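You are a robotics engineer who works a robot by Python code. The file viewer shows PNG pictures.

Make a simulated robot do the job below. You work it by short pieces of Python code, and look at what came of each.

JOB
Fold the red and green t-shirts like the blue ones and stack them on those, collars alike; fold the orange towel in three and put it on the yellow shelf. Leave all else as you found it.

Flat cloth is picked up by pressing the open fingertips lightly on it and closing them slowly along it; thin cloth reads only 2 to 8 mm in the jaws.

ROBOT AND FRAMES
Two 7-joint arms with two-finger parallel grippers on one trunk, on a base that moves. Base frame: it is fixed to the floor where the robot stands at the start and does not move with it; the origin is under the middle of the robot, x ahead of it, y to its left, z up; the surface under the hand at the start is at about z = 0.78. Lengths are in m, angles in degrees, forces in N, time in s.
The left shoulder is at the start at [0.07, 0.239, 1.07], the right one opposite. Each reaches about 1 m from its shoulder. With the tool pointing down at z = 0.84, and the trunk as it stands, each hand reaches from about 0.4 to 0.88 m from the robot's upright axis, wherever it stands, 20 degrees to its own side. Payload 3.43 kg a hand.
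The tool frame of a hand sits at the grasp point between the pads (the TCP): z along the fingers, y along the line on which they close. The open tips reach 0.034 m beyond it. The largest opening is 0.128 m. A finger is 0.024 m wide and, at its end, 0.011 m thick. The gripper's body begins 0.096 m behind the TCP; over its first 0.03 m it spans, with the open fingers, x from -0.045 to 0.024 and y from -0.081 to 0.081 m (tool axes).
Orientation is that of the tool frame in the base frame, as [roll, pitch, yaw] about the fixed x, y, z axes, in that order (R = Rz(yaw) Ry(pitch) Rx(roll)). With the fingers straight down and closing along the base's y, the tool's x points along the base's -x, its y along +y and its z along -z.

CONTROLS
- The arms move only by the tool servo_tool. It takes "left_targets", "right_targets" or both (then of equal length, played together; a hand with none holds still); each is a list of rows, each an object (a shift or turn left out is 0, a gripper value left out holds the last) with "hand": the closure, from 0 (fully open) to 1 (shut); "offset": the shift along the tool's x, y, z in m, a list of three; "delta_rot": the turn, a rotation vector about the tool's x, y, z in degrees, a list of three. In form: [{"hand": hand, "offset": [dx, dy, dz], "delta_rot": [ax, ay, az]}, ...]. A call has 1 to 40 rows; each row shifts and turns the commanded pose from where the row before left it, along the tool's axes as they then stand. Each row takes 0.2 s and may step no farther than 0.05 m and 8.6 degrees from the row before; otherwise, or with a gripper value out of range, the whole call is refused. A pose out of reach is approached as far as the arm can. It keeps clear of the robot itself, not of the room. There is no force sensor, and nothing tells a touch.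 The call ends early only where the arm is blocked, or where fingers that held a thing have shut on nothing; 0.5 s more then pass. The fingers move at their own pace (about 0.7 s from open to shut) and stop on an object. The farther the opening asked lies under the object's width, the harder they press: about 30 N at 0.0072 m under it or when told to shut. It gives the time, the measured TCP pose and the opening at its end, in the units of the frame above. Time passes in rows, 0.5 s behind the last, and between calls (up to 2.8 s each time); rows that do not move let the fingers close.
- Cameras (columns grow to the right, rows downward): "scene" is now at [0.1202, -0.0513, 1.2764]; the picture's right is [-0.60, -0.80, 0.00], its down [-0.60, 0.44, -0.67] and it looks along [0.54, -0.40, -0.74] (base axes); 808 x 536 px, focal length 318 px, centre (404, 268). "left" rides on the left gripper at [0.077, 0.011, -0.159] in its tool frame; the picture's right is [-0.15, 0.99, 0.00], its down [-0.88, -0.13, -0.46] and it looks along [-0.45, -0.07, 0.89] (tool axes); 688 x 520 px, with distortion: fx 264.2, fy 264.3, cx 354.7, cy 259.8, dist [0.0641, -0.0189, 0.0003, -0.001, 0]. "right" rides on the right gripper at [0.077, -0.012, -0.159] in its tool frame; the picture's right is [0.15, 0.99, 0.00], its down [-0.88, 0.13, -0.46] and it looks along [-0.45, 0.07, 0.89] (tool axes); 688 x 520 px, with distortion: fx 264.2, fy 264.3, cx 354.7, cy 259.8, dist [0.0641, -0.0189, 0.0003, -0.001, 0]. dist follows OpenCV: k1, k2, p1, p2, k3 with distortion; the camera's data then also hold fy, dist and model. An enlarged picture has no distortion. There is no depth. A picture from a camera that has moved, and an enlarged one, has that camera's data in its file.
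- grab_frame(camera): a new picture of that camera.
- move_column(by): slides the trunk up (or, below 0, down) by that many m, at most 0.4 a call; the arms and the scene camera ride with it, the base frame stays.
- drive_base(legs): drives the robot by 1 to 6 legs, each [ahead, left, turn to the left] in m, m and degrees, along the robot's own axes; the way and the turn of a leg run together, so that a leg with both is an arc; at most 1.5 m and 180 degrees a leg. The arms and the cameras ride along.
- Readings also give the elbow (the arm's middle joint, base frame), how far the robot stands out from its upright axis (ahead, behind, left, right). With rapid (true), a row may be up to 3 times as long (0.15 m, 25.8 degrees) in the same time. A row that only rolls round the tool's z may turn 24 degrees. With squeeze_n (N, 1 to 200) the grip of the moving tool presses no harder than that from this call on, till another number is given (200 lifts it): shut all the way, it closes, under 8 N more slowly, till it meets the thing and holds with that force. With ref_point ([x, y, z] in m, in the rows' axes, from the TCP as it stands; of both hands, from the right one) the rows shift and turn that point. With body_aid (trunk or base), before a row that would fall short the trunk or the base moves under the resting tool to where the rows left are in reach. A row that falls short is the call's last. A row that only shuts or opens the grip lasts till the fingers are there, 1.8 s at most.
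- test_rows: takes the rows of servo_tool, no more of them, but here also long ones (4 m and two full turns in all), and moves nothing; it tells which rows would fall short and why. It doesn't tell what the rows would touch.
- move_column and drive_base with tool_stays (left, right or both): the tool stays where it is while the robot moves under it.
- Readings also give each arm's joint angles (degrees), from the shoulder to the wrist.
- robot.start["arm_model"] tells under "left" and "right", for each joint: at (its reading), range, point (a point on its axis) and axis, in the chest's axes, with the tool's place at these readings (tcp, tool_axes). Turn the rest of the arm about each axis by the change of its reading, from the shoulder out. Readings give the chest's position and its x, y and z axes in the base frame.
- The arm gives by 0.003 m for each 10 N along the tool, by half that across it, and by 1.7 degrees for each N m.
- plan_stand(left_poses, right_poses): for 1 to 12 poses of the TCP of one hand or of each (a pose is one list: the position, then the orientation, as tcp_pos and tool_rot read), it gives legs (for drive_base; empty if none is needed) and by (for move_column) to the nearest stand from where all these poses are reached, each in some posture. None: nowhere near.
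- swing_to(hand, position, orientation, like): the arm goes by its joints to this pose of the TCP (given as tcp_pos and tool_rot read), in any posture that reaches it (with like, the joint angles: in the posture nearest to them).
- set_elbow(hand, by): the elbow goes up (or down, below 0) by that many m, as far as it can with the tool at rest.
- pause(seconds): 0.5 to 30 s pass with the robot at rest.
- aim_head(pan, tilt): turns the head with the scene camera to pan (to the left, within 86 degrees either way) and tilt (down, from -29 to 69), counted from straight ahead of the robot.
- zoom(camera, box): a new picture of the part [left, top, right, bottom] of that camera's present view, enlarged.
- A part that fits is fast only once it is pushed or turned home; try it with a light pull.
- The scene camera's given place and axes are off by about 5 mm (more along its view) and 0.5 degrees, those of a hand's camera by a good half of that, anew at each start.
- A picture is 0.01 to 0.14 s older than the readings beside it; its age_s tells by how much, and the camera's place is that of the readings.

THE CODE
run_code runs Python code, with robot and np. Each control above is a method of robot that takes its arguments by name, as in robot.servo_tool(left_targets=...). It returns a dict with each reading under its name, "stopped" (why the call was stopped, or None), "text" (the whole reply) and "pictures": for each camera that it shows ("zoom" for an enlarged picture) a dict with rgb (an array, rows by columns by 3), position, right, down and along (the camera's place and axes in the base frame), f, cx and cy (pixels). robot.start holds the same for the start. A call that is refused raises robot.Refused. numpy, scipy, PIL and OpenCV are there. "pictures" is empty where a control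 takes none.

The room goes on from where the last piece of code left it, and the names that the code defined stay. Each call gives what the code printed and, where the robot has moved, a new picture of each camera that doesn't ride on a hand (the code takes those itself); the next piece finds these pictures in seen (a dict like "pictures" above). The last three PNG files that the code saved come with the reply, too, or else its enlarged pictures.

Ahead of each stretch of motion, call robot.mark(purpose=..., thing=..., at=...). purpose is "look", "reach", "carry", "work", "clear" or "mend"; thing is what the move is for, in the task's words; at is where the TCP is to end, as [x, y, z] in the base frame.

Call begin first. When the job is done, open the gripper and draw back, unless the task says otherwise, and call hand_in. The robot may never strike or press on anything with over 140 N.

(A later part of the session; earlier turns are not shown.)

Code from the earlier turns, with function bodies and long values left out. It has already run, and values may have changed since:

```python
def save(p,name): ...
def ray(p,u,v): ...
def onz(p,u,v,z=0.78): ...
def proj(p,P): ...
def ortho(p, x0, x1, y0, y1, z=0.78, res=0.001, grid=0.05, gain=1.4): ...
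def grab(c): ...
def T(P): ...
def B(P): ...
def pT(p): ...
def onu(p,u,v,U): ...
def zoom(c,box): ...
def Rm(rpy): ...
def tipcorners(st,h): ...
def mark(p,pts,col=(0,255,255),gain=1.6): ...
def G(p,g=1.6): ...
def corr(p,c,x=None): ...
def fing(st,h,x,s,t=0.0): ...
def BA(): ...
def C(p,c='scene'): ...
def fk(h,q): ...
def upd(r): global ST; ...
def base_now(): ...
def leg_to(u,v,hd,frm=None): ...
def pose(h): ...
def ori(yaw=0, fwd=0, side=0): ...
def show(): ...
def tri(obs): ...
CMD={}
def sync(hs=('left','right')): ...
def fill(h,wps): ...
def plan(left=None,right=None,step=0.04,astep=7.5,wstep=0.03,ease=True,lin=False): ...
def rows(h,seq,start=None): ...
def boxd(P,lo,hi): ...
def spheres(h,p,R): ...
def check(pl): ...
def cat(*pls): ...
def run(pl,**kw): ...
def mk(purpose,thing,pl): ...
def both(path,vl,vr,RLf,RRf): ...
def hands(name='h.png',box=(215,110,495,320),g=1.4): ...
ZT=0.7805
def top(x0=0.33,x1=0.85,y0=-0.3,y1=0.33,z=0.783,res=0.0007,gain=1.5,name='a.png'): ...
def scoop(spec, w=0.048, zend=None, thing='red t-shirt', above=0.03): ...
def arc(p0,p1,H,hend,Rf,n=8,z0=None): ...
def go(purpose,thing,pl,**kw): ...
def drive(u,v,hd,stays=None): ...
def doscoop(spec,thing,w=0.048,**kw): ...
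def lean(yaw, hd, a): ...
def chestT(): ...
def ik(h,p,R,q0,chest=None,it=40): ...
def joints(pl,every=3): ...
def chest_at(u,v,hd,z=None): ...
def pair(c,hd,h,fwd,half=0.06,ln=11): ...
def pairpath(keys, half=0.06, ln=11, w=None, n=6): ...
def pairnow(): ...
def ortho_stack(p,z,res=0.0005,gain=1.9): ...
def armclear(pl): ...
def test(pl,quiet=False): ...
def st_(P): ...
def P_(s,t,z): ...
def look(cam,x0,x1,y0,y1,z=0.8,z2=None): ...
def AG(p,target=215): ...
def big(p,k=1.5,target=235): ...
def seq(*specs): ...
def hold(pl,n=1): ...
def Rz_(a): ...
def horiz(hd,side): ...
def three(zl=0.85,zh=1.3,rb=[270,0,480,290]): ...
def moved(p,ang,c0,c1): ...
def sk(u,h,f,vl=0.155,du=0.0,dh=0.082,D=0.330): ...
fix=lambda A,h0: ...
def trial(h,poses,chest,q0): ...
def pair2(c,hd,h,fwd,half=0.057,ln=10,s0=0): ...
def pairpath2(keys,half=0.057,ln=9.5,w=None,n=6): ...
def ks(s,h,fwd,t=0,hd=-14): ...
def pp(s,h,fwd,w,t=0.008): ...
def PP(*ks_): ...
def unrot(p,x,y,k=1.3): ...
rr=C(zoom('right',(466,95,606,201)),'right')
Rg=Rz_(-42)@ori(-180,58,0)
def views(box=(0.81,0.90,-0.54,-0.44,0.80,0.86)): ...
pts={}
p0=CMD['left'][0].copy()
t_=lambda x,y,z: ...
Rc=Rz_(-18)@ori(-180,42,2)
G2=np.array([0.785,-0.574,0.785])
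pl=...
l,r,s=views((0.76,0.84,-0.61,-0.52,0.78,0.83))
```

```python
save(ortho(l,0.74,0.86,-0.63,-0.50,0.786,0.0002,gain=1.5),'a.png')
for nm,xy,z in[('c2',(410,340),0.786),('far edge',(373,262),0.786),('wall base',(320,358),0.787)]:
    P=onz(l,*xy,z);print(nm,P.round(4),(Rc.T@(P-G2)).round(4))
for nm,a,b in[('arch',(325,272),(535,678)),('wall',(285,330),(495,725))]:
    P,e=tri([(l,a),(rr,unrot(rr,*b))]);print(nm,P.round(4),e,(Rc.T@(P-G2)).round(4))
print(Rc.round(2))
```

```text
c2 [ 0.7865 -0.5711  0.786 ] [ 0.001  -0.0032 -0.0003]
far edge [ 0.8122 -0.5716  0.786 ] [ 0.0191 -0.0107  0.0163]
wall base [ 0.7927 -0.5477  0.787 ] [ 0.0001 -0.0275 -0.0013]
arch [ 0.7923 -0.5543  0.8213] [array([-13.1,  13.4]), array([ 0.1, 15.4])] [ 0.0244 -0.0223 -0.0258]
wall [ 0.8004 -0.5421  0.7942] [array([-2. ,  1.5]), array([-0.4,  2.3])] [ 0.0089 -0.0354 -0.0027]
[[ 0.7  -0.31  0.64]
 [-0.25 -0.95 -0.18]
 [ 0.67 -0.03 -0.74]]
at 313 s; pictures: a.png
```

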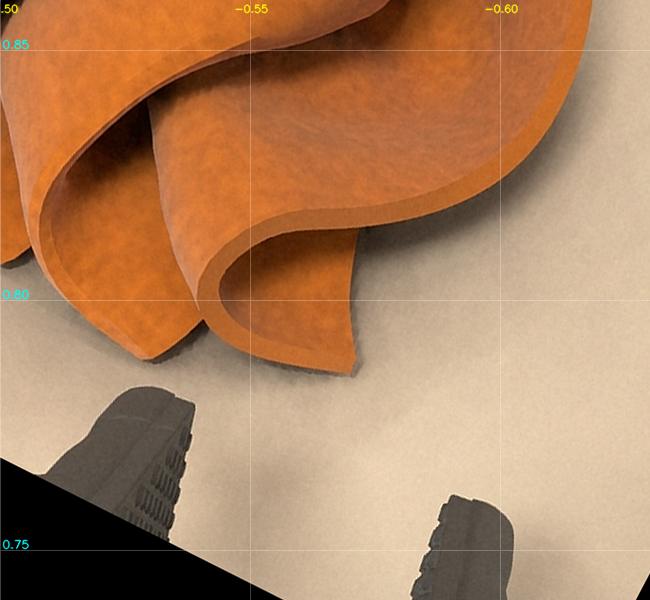

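```python
Rc=Rz_(-24)@ori(-180,33,4);din=np.array([np.cos(np.radians(66)),np.sin(np.radians(66)),0]);w=0.036
Pin=np.array([0.804,-0.5585,0.7865]);c0=Pin-din*w/2
pl=seq((dict(left=[(c0-0.035*Rc[:,2]-din*0.005,Rc,w),(c0-0.008*Rc[:,2]-din*0.005,)]),dict(step=0.02)),(dict(left=[(c0,)]),dict(step=0.005,ease=False)))
go('reach','orange towel',pl)
l=look('left',0.76,0.84,-0.61,-0.52,0.78,0.83);save(big(l,1.0,250),'a.png')
```

```text
7 rows {'left shelf': 0.094, 'left table': 0.088, 'hands': 0.062, 'left arm': 0.069} every row is in reach
left err mm [-1.2 -1.1  1.5] deg [-0.1 -0.1 -0. ] w 0.0365
at 315 s; pictures: scene, a.png
```

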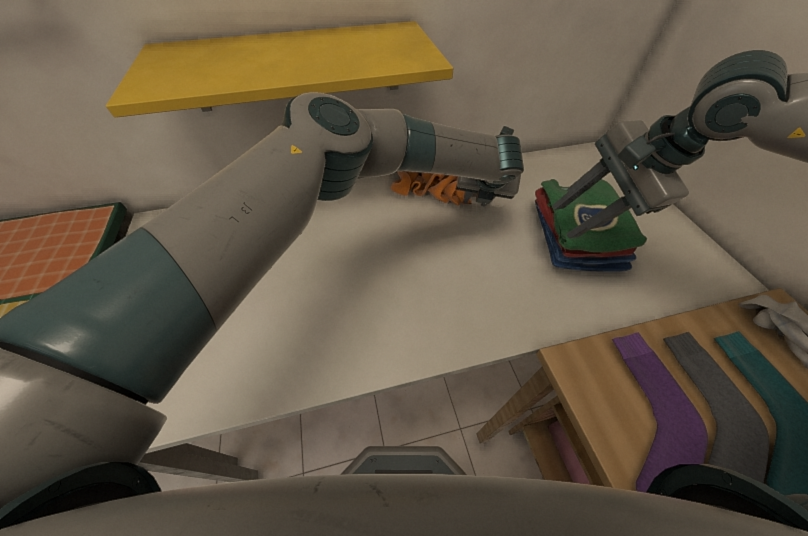

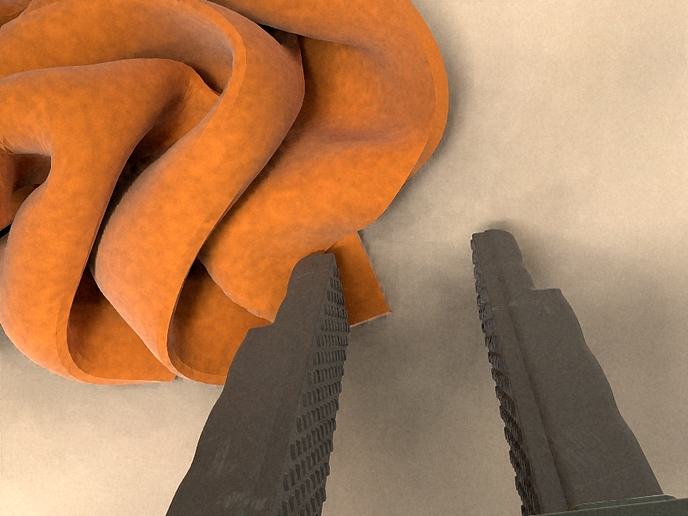

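```python
c1=Pin-din*0.003;c1[2]=0.7850
pl=hold(plan(left=[(c1,None,0.0)],wstep=0.006,ease=False))
go('reach','orange towel',pl)
l=look('left',0.76,0.84,-0.61,-0.52,0.78,0.83);save(big(l,1.0,250),'a.png')
```

```text
7 rows {'left shelf': 0.091, 'left table': 0.086, 'hands': 0.093, 'left arm': 0.066} every row is in reach
left err mm [-0.4 -1.6  2.8] deg [ 0.1 -0.1 -0.1] w 0.0
at 316 s; pictures: scene, a.png
```

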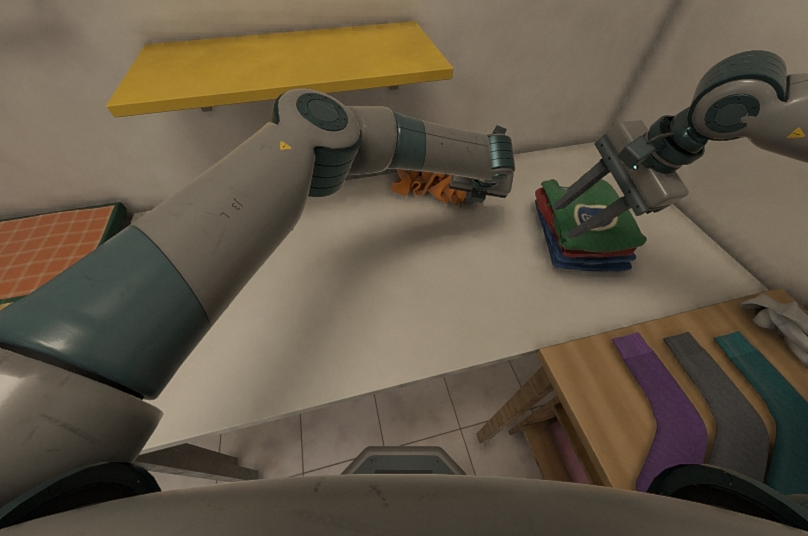

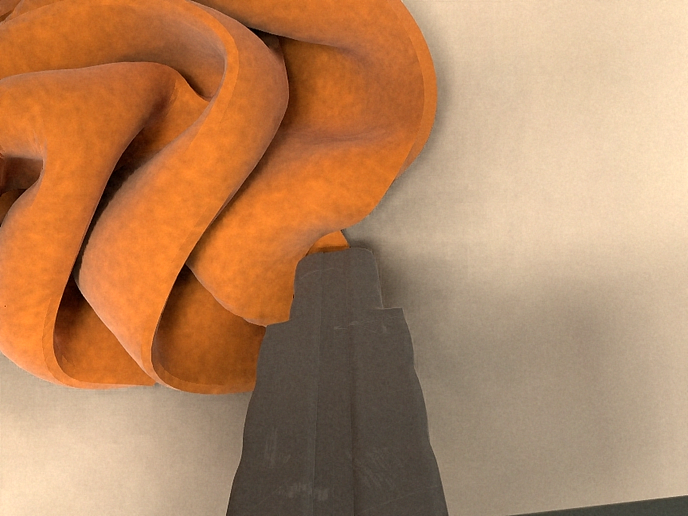

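```python
Rd=Rz_(-16)@ori(-180,30,5);G3=np.array([0.806,-0.556,0.796])
pl=plan(left=[(c1-0.03*Rc[:,2],None,0.012),(G3-0.062*Rd[:,2],Rd,0.052)],step=0.02,wstep=0.02)
go('mend','orange towel',pl)
l=look('left',0.76,0.86,-0.62,-0.50,0.78,0.83);save(big(l,1.0,250),'a.png');save(ortho(l,0.75,0.87,-0.63,-0.50,0.79,0.0002,gain=1.5),'b.png')
```

```text
5 rows {'left shelf': 0.077, 'left table': 0.094, 'hands': 0.055, 'left arm': 0.056} every row is in reach
left err mm [-0.5  0.  -0.6] deg [ 0.   0.1 -0.1] w 0.052
at 318 s; pictures: scene, a.png, b.png
```

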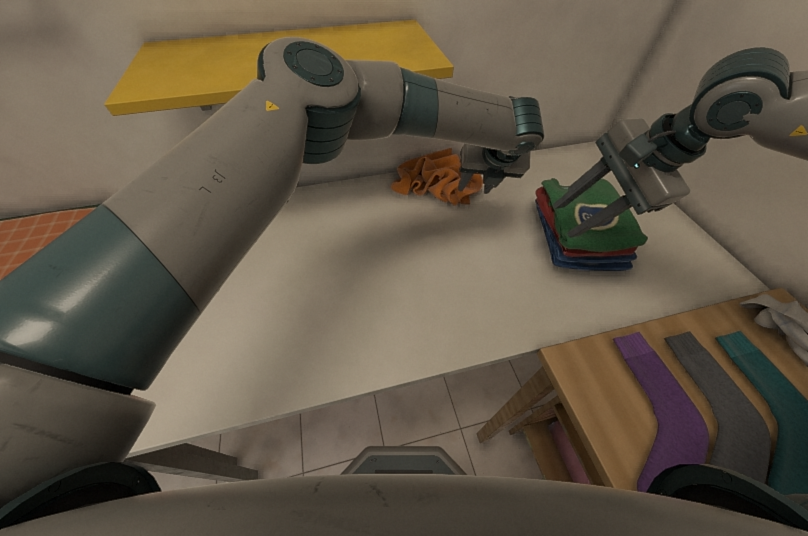

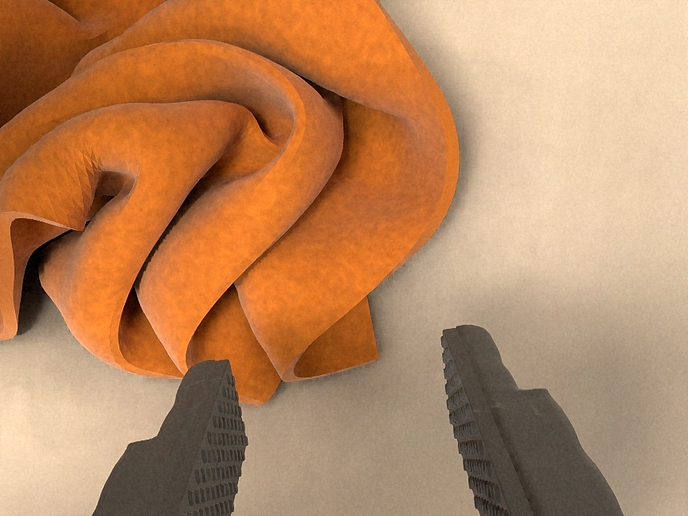

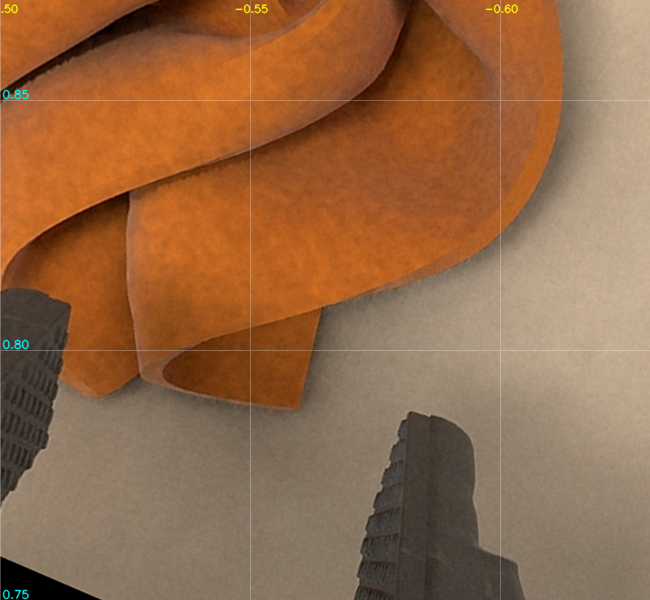

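```python
Rd=Rz_(-14)@ori(-180,32,8);din=np.array([np.cos(np.radians(76)),np.sin(np.radians(76)),0]);w=0.052
Pin=np.array([0.812,-0.523,0.791]);c0=Pin-din*w/2;c1=Pin-din*0.014;c1[2]=0.787
pl=hold(seq((dict(left=[(c0-0.02*Rd[:,2],Rd,w),(c0-0.005*Rd[:,2],)]),dict(step=0.02)),(dict(left=[(c0,)]),dict(step=0.005,ease=False)),(dict(left=[(c1,None,0.0)]),dict(wstep=0.0075,ease=False))))
go('reach','orange towel',pl)
l=look('left',0.76,0.86,-0.62,-0.50,0.78,0.83);save(big(l,1.0,250),'a.png')
```

```text
14 rows {'left shelf': 0.08, 'left table': 0.085, 'hands': 0.056, 'left arm': 0.057} every row is in reach
left err mm [ 0.2 -1.6  1.3] deg [-0.3 -0.1 -0.1] w 0.0037
at 321 s; pictures: scene, a.png
```

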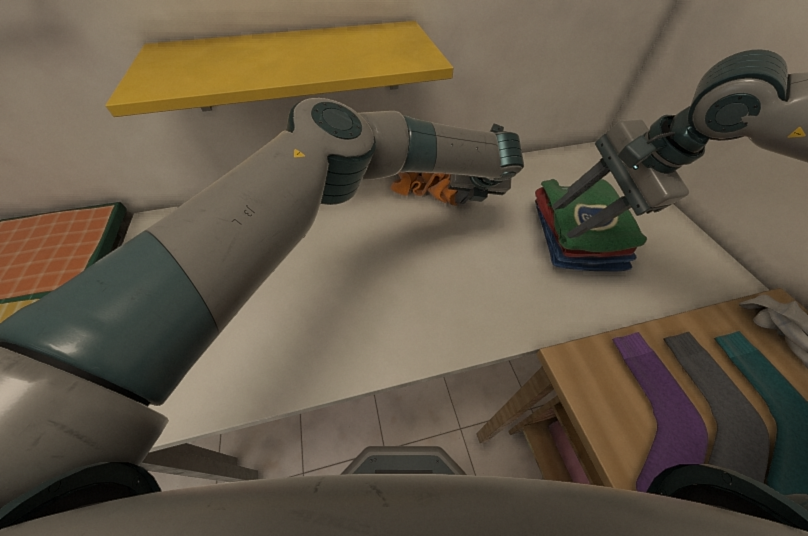

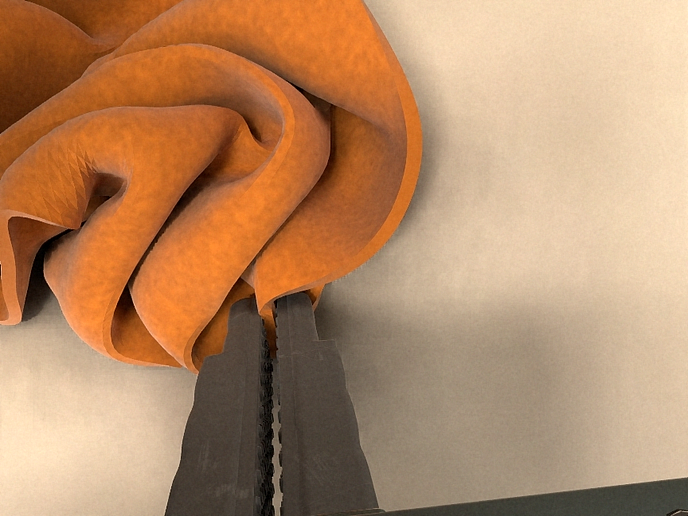

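```python
pl=plan(left=[((0.785,-0.530,ZT+0.022),),((0.70,-0.475,ZT+0.05),Rz_(-20)@ori(-180,32,0)),((0.56,-0.385,ZT+0.06),Rz_(-25)@ori(-165,28,-4))],step=0.025)
go('work','orange towel',pl)
s=look('scene',0.50,0.98,-0.66,-0.28,0.78,0.85);save(big(s,1.2,250),'a.png')
save(big(grab('left'),1.3),'b.png');save(np.rot90(big(grab('right'),1.3)).copy(),'c.png')
```

```text
14 rows {'left shelf': 0.07, 'left table': 0.092, 'hands': 0.077, 'left arm': 0.048} every row is in reach
left err mm [ 0.6  0.2 -0.5] deg [ 0.1 -0.2 -0.2] w 0.0035
at 324 s; pictures: scene, a.png, b.png, c.png
```

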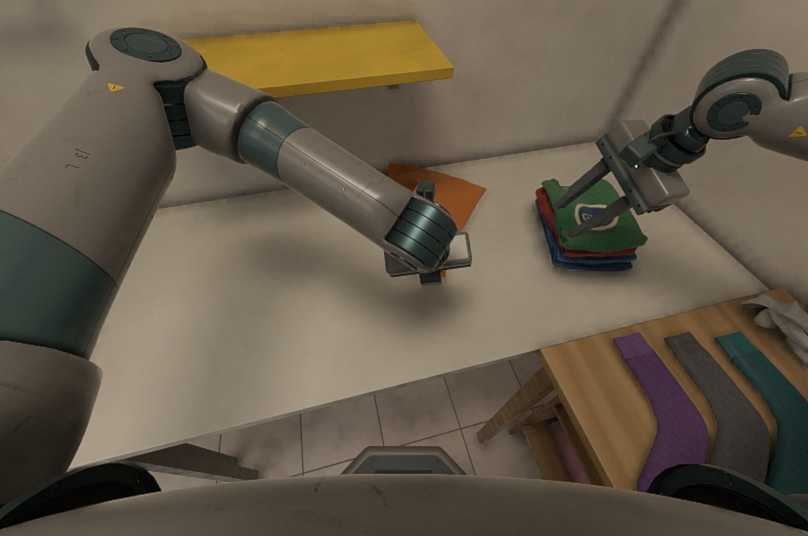

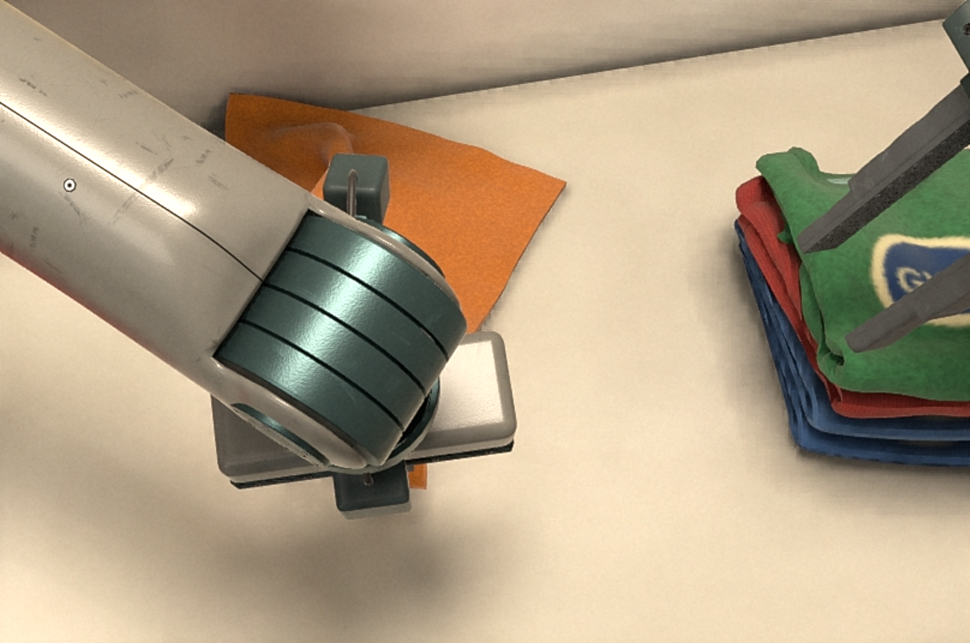

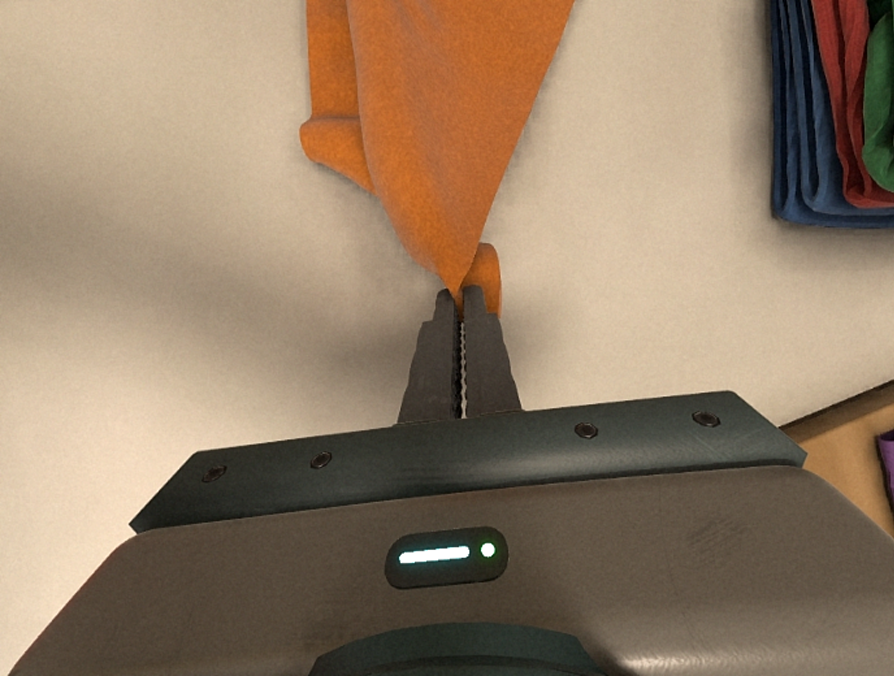

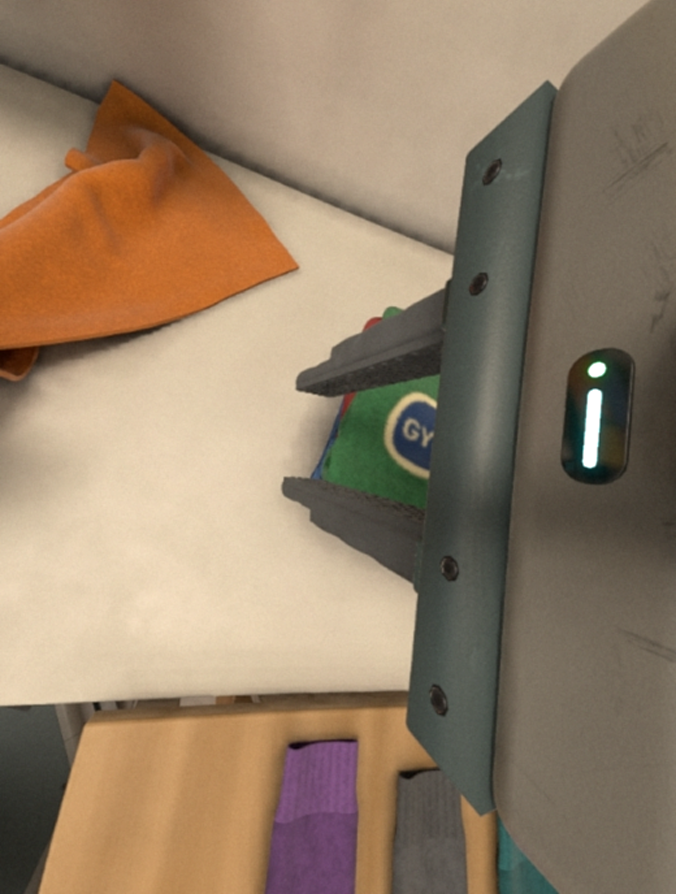

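```python
r=look('right',0.58,0.98,-0.66,-0.30,0.78,0.84);save(np.rot90(big(r,1.3,245)).copy(),'a.png')
P3=onz(s,566/1.2,183/1.2,0.783);print(P3,np.linalg.norm(P3-CMD['left'][0]))
P4=onz(s,230/1.2,94/1.2,0.80);print(P4,np.linalg.norm(P4-P3))
save(ortho(r,0.55,1.0,-0.68,-0.28,0.785,0.0006,gain=1.5),'b.png')
```

```text
[ 0.8345 -0.6242  0.783 ] 0.36862940931803406
[ 0.9903 -0.3831  0.8   ] 0.28752555943211217
at 324 s; pictures: a.png, b.png
```

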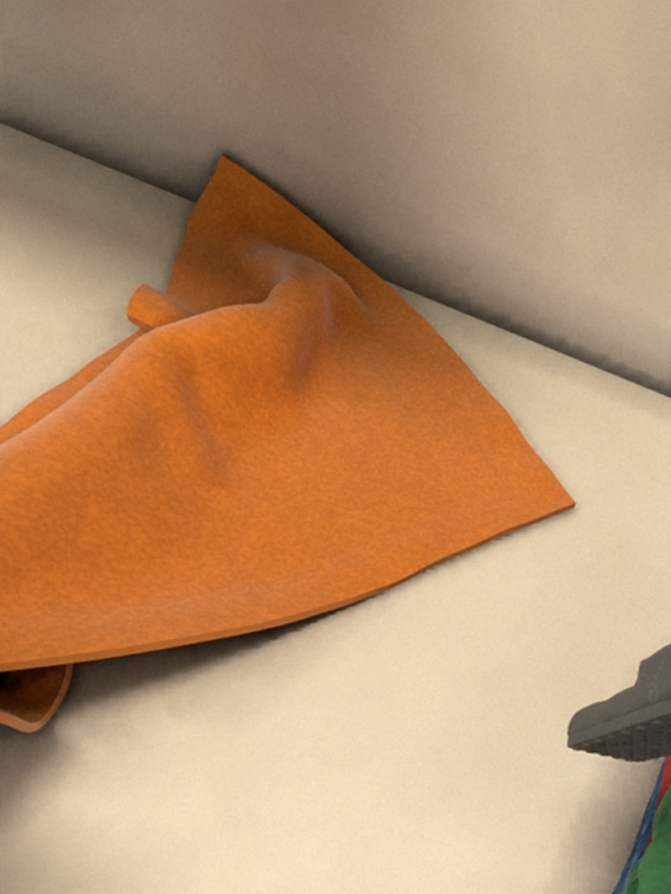

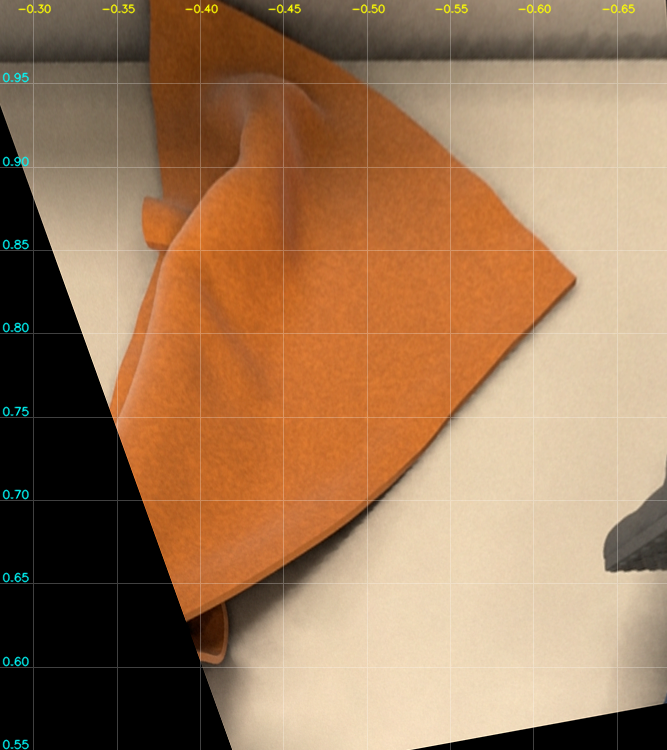

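```python
pl=plan(left=[((0.51,-0.32,ZT+0.055),Rz_(-25)@ori(-150,16,-8)),((0.47,-0.225,ZT+0.05),Rz_(-25)@ori(-135,4,-10))],
        right=[((0.60,-0.605,ZT+0.135),lean(-110,40,16),0.048),((0.69,-0.545,ZT+0.075),lean(-136,44,12),0.052)],step=0.025)
go('work','orange towel',pl)
s=look('scene',0.42,0.98,-0.62,-0.14,0.78,0.84);save(big(s,1.2,250),'a.png')
r=C(grab('right'),'right');save(big(r,1.3),'b.png');save(ortho(r,0.45,0.98,-0.65,-0.15,0.784,0.0007,gain=1.4),'c.png')
```

```text
10 rows {'right shelf': 0.046, 'left arm': 0.034} every row is in reach
left err mm [ 0.2  0.7 -0.7] deg [-0.1 -0.1 -0.1] w 0.0032
right err mm [-0.2  0.4 -1. ] deg [-0.1  0.1  0.1] w 0.0522
at 327 s; pictures: scene, a.png, b.png, c.png
```

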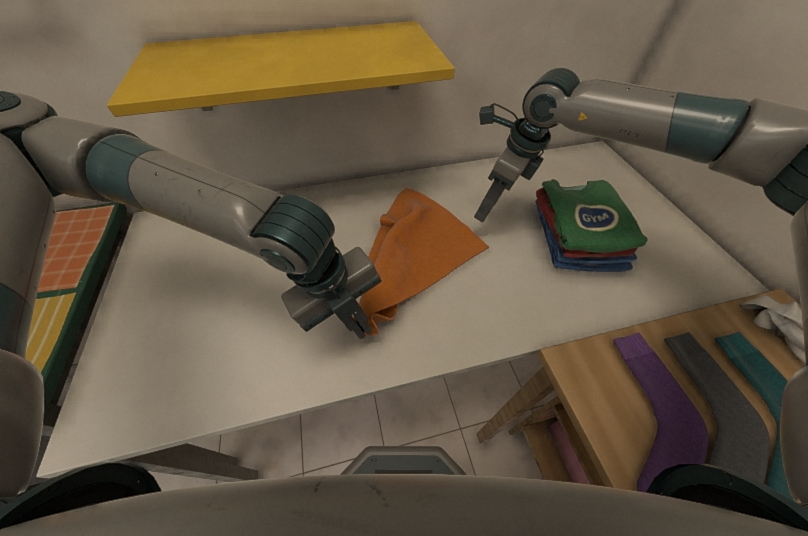

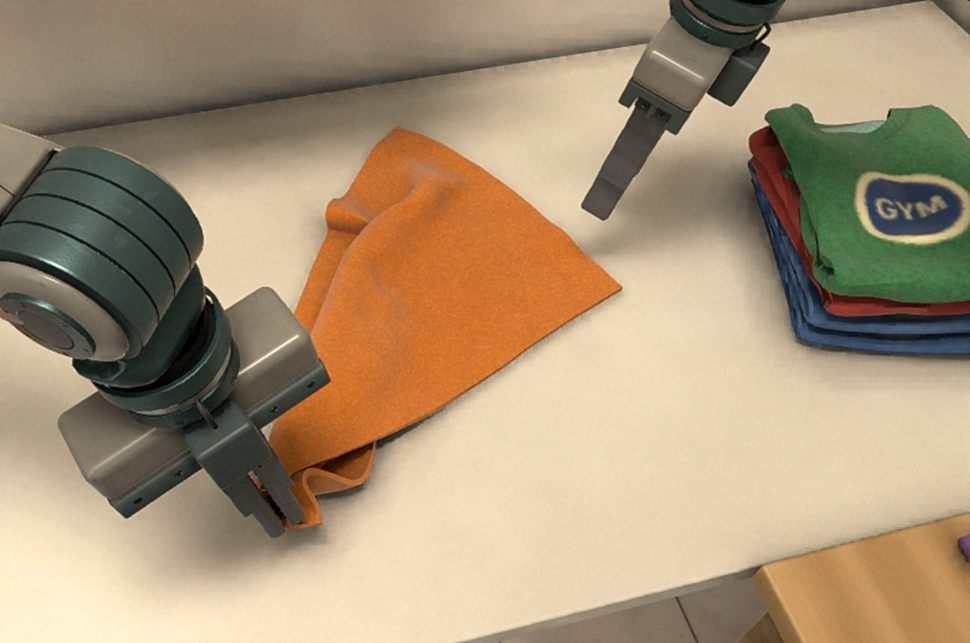

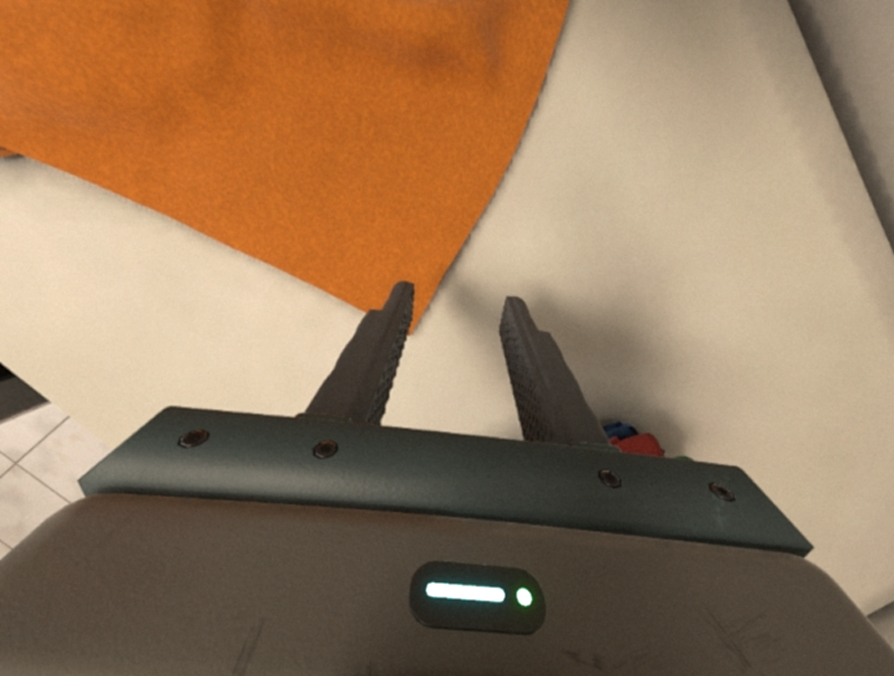

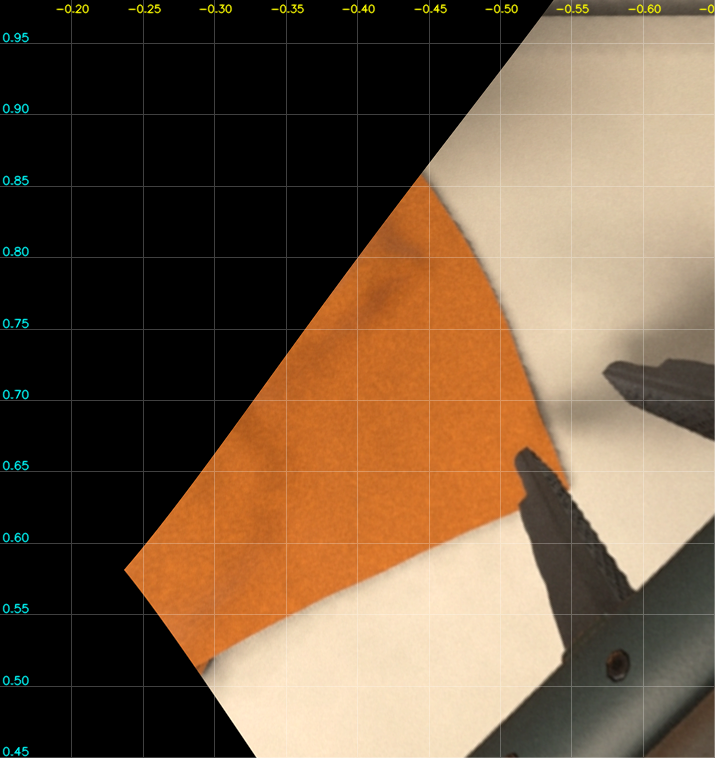

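```python
hv=lambda a:np.array([np.cos(np.radians(a)),np.sin(np.radians(a))])
P=np.array([0.637,-0.549])+0.019*hv(20)+0.028*hv(112)
doscoop({'right':(P,hv(112),lean(-158,112,2.5),0.7795)},'orange towel',w=0.05,above=0.03)
save(G(zoom('right',(215,110,495,320)),1.3),'a.png')
```

```text
16 rows {'right shelf': 0.046, 'right arm': 0.079} every row is in reach
right err mm [ 1.5 -0.2  3.8] deg [ 0.1 -0.4 -0.2] w 0.0043
at 330 s; pictures: scene, a.png
```

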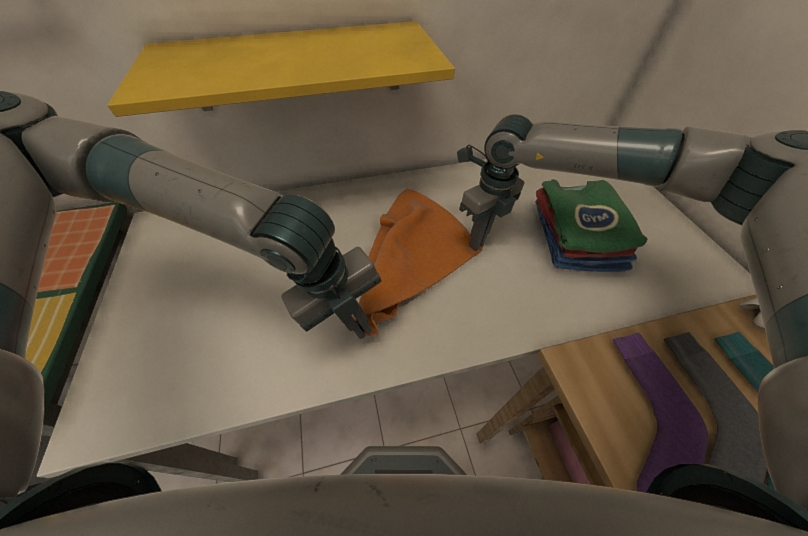

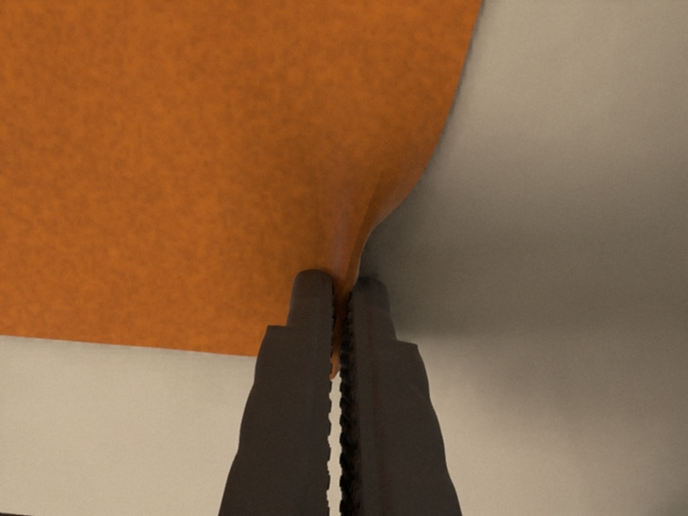

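```python
pl=plan(left=[((0.485,-0.18,ZT+0.045),),((0.52,-0.075,ZT+0.04),Rz_(-15)@ori(-125,4,-10))],
        right=[((0.635,-0.51,ZT+0.016),),((0.553,-0.42,ZT+0.02),lean(-176,60,5))],step=0.03)
go('work','orange towel',pl)
robot.mark(purpose='work',thing='orange towel',at=B([0.42,-0.37,ZT+0.054]).round(3).tolist())
drive(-0.07,-0.2,-8);show()
Z=top(0.33,0.85,-0.52,0.08,ZT+0.003,0.0007,1.2)
```

```text
8 rows {'right shelf': 0.075, 'left arm': 0.07, 'right arm': 0.073} every row is in reach
left err mm [ 0.8  1.  -1.1] deg [-0.1 -0.1 -0.3] w 0.0035
right err mm [ 0.4  1.5 -0.9] deg [0.1 0.1 0.1] w 0.0043
base [-0.0671 -0.2041 -8.1   ]
t 334.6 base [-0.0671 -0.2041 -8.1   ] chest z 1.1598 head [-0.1, 52.0]
left tcp [ 0.3503 -0.0205  0.8525] tip [ 0.3518 -0.0267  0.8191] z [ 0.04 -0.18 -0.98] x [ 0.7   0.71 -0.1 ] w 0.0035 q [91.2, 61.6, -108.1, 143.8, 73.2, -69.1, -41.8] elb [0.31 0.35 1.16]
right tcp [ 0.4179 -0.3689  0.8335] tip [ 0.419  -0.3661  0.7996] z [ 0.03  0.08 -1.  ] x [0.98 0.17 0.05] w 0.0043 q [83.4, 33.6, -96.6, 118.6, -100.9, 78.7, 68.1] elb [ 0.3  -0.71  1.11]
at 335 s; pictures: scene, a.png
```

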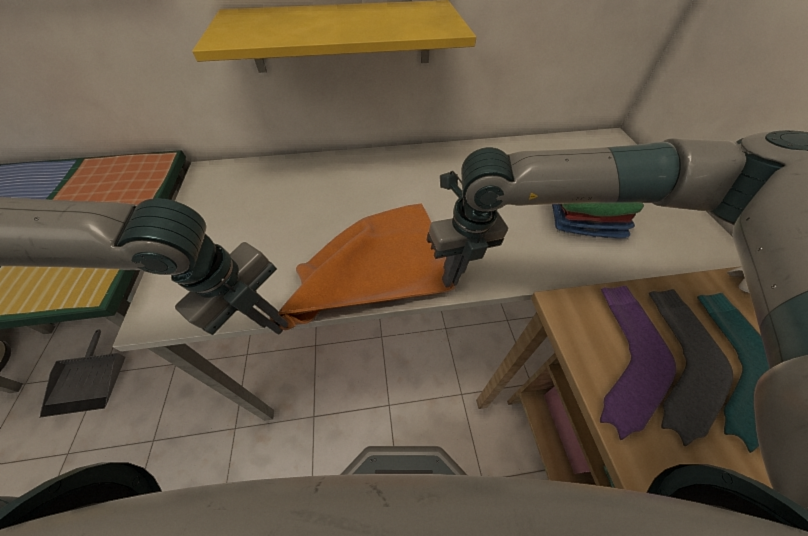

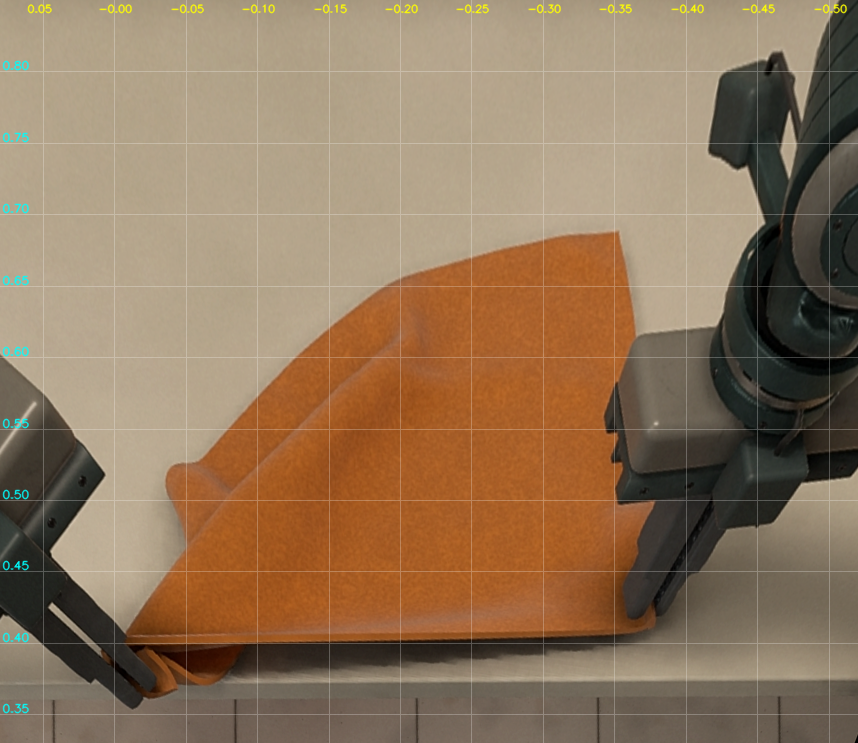

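```python
P=np.array([0.688,-0.352])-0.019*hv(7)+0.028*hv(97)
R4=Rz_(7)@ori(-180,12,2.5)
a,b,c=scoop({'left':(P+0.002*hv(7),hv(97),R4,0.7818)},0.05,above=0.035)
p0=CMD['left'][0]
a['left']=[(p0+[0.005,0.005,0.03],None,0.04),((0.50,-0.14,ZT+0.09),ori(-155,8,-6),0.05),((0.63,-0.31,ZT+0.065),ori(-170,12,0),0.05)]+a['left']
pl=hold(seq((dict(left=[(p0+[0,0,0.002],None,0.032)]),dict(wstep=0.016,ease=False)),(a,dict(step=0.04)),(b,dict(step=0.006,ease=False)),(c,dict(wstep=0.0065,ease=False))))
print(test(pl));joints(pl,5)
```

```text
27 rows {'left shelf': 0.044, 'hands': 0.012, 'left arm': 0.072} every row is in reach
True
left 0 [ 0.35 -0.03  0.82] [  91.   61. -108.  143.   74.  -69.  -42.] err 0.000 elb [0.32 0.35 1.15]
left 5 [ 0.44 -0.08  0.87] [  98.   49. -105.  131.   82.  -73.  -55.] err 0.000 elb [0.38 0.29 1.19]
left 10 [ 0.56 -0.22  0.86] [  97.   24. -104.  101.   84.  -74.  -76.] err 0.000 elb [0.45 0.12 1.2 ]
left 15 [ 0.67 -0.35  0.81] [  89.   -3. -106.   54.   86.  -75. -105.] err 0.000 elb [ 0.45 -0.09  1.14]
left 20 [ 0.67 -0.34  0.78] [  87.   -3. -107.   55.   85.  -74. -105.] err 0.000 elb [ 0.45 -0.08  1.13]
left 25 [ 0.67 -0.33  0.78] [  88.   -0. -107.   58.   85.  -73. -104.] err 0.000 elb [ 0.45 -0.06  1.13]
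left 26 [ 0.67 -0.33  0.78] [  88.   -0. -107.   58.   85.  -73. -104.] err 0.000 elb [ 0.45 -0.06  1.13]
at 335 s; pictures: scene
```

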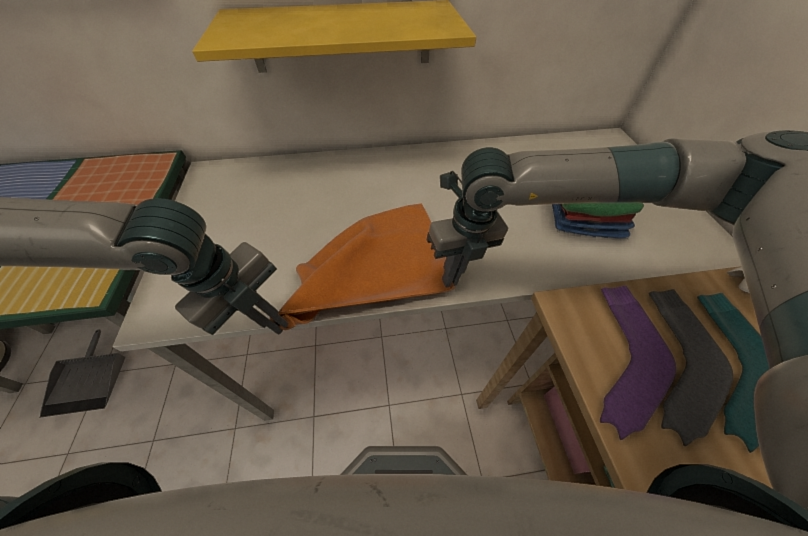

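```python
a['left'][1]=((0.52,-0.12,ZT+0.09),ori(-155,6,-6),0.05);a['left'][2]=((0.65,-0.29,ZT+0.065),ori(-170,11,0),0.05)
pl=hold(seq((dict(left=[(p0+[0,0,0.002],None,0.032)]),dict(wstep=0.016,ease=False)),(a,dict(step=0.04)),(b,dict(step=0.006,ease=False)),(c,dict(wstep=0.0065,ease=False))))
go('reach','orange towel',pl)
hands('a.png',box=(100,40,620,400));
```

```text
27 rows {'left shelf': 0.037, 'hands': 0.033, 'left arm': 0.068} every row is in reach
left err mm [ 0.8 -3.2  3.6] deg [-0.1 -0.1 -0.1] w 0.0057
at 340 s; pictures: scene, a.png
```

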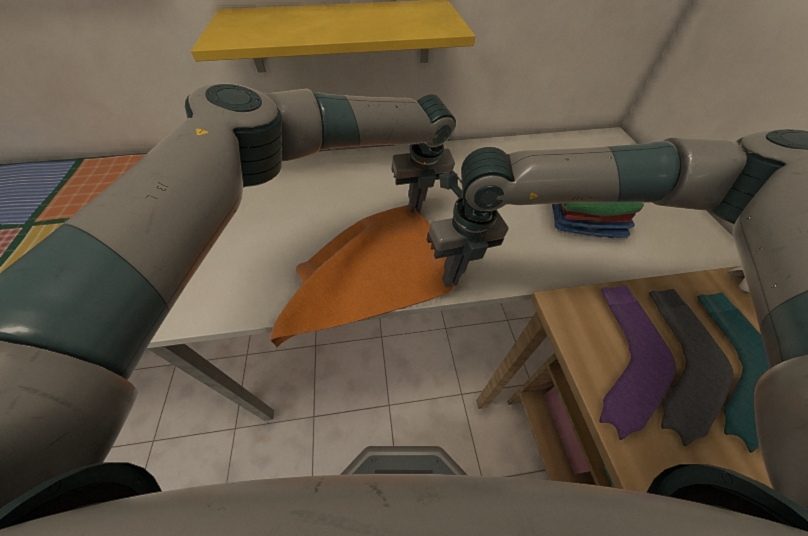

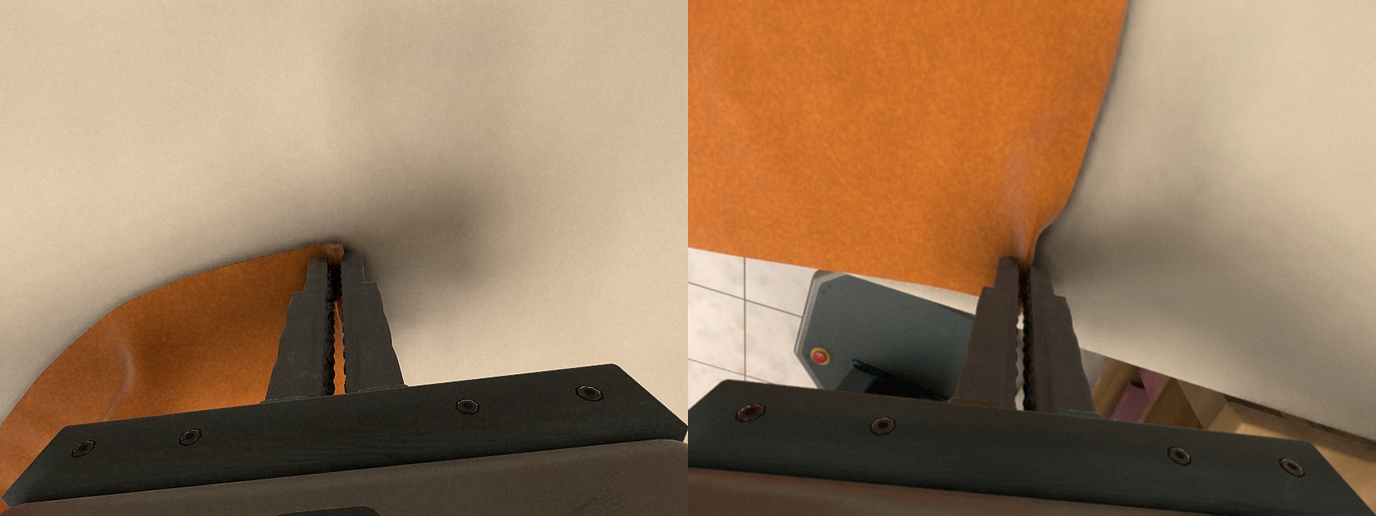

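```python
k0,hf=pairnow();print(k0,hf)
keys=[(k0[0],k0[1],k0[2],k0[3],-3,7),(0.515,-0.31,-75,0.10,0,9),(0.475,-0.25,-50,0.26,4,5),(0.42,-0.2,-15,0.38,8,0),(0.385,-0.19,0,0.41,8,0)]
wp=pairpath2(keys,half=0.125,ln=0)
wp={h:v[2:] for h,v in wp.items()}
pl=plan(**wp,step=0.04,astep=7)
go('work','orange towel',pl)
s=look('scene',0.33,0.45,-0.38,0.0,0.76,1.20);save(big(s,1.2,245),'a.png')
hands('b.png',box=(60,0,640,420));
```

```text
(np.float64(0.5435461251253499), np.float64(-0.3476953018060292), np.float64(-81.57856109896954), np.float64(0.009965303782585089), np.float64(-2.1973470632226206)) 0.12622445780333605
17 rows {'left shelf': 0.02, 'hands': 0.043, 'left arm': 0.071} every row is in reach
left err mm [ 0.  -2.4  0.7] deg [-0.1  0.  -0. ] w 0.0055
right err mm [-0.8 -2.  -0.8] deg [ 0.   0.  -0.1] w 0.0043
at 346 s; pictures: scene, a.png, b.png
```

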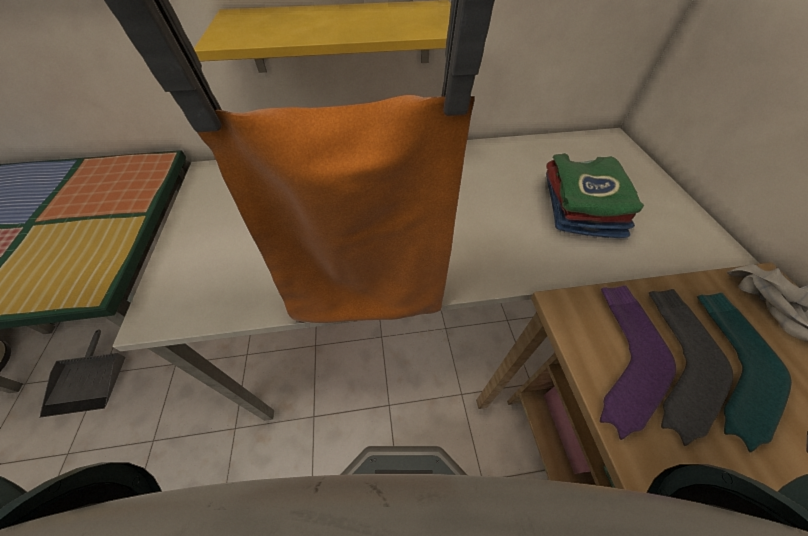

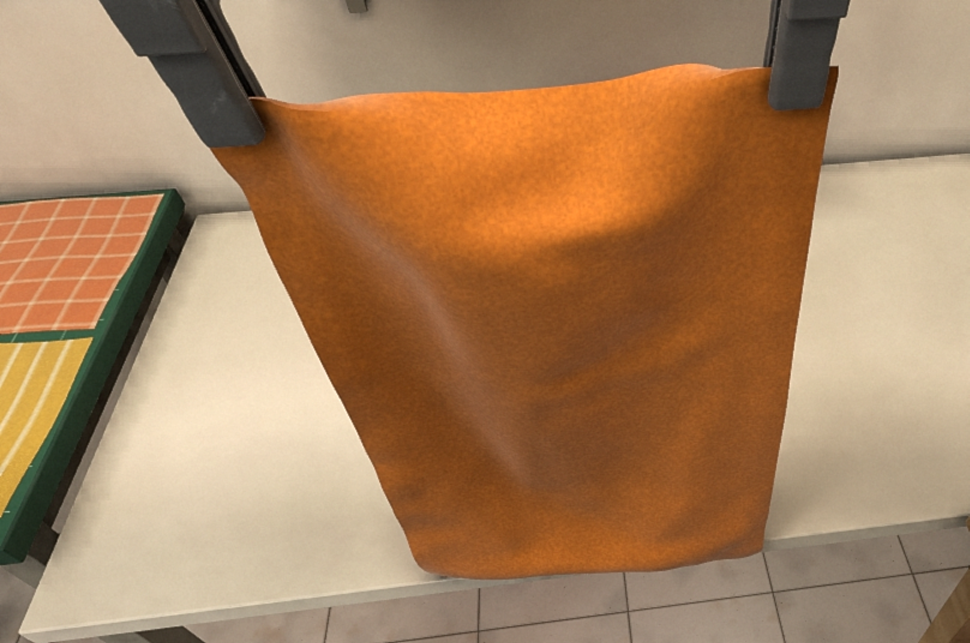

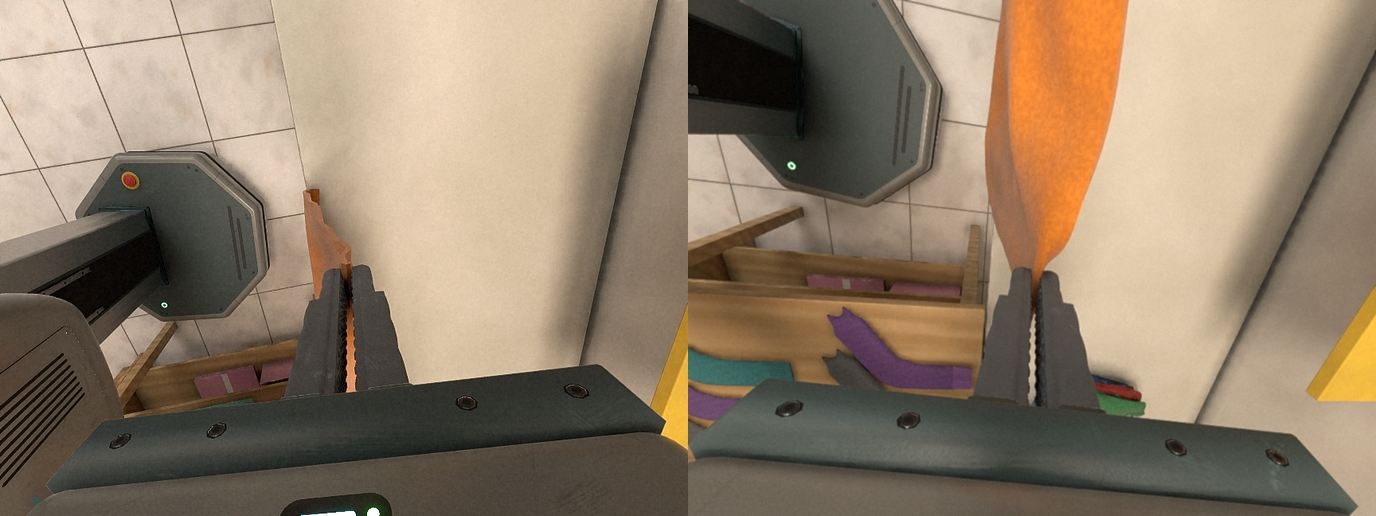

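```python
k0,hf=pairnow()
keys=[(*k0,0),(0.348,-0.19,0,0.40,3,0),(0.335,-0.19,0,0.33,2,0),(0.345,-0.19,0,0.20,4,0)]
pl=plan(**pairpath2(keys,half=0.129,ln=0),step=0.035,astep=7)
go('work','orange towel',pl)
s=look('scene',0.30,0.40,-0.38,0.0,0.50,1.0);save(big(s,1.2,245),'a.png')
```

```text
8 rows {'hands': 0.092} every row is in reach
left err mm [-0.6 -2.3  1.1] deg [-0.   0.2  0.1] w 0.0055
right err mm [-0.8 -2.1 -0.6] deg [-0.1 -0.   0.2] w 0.0043
at 349 s; pictures: scene, a.png
```

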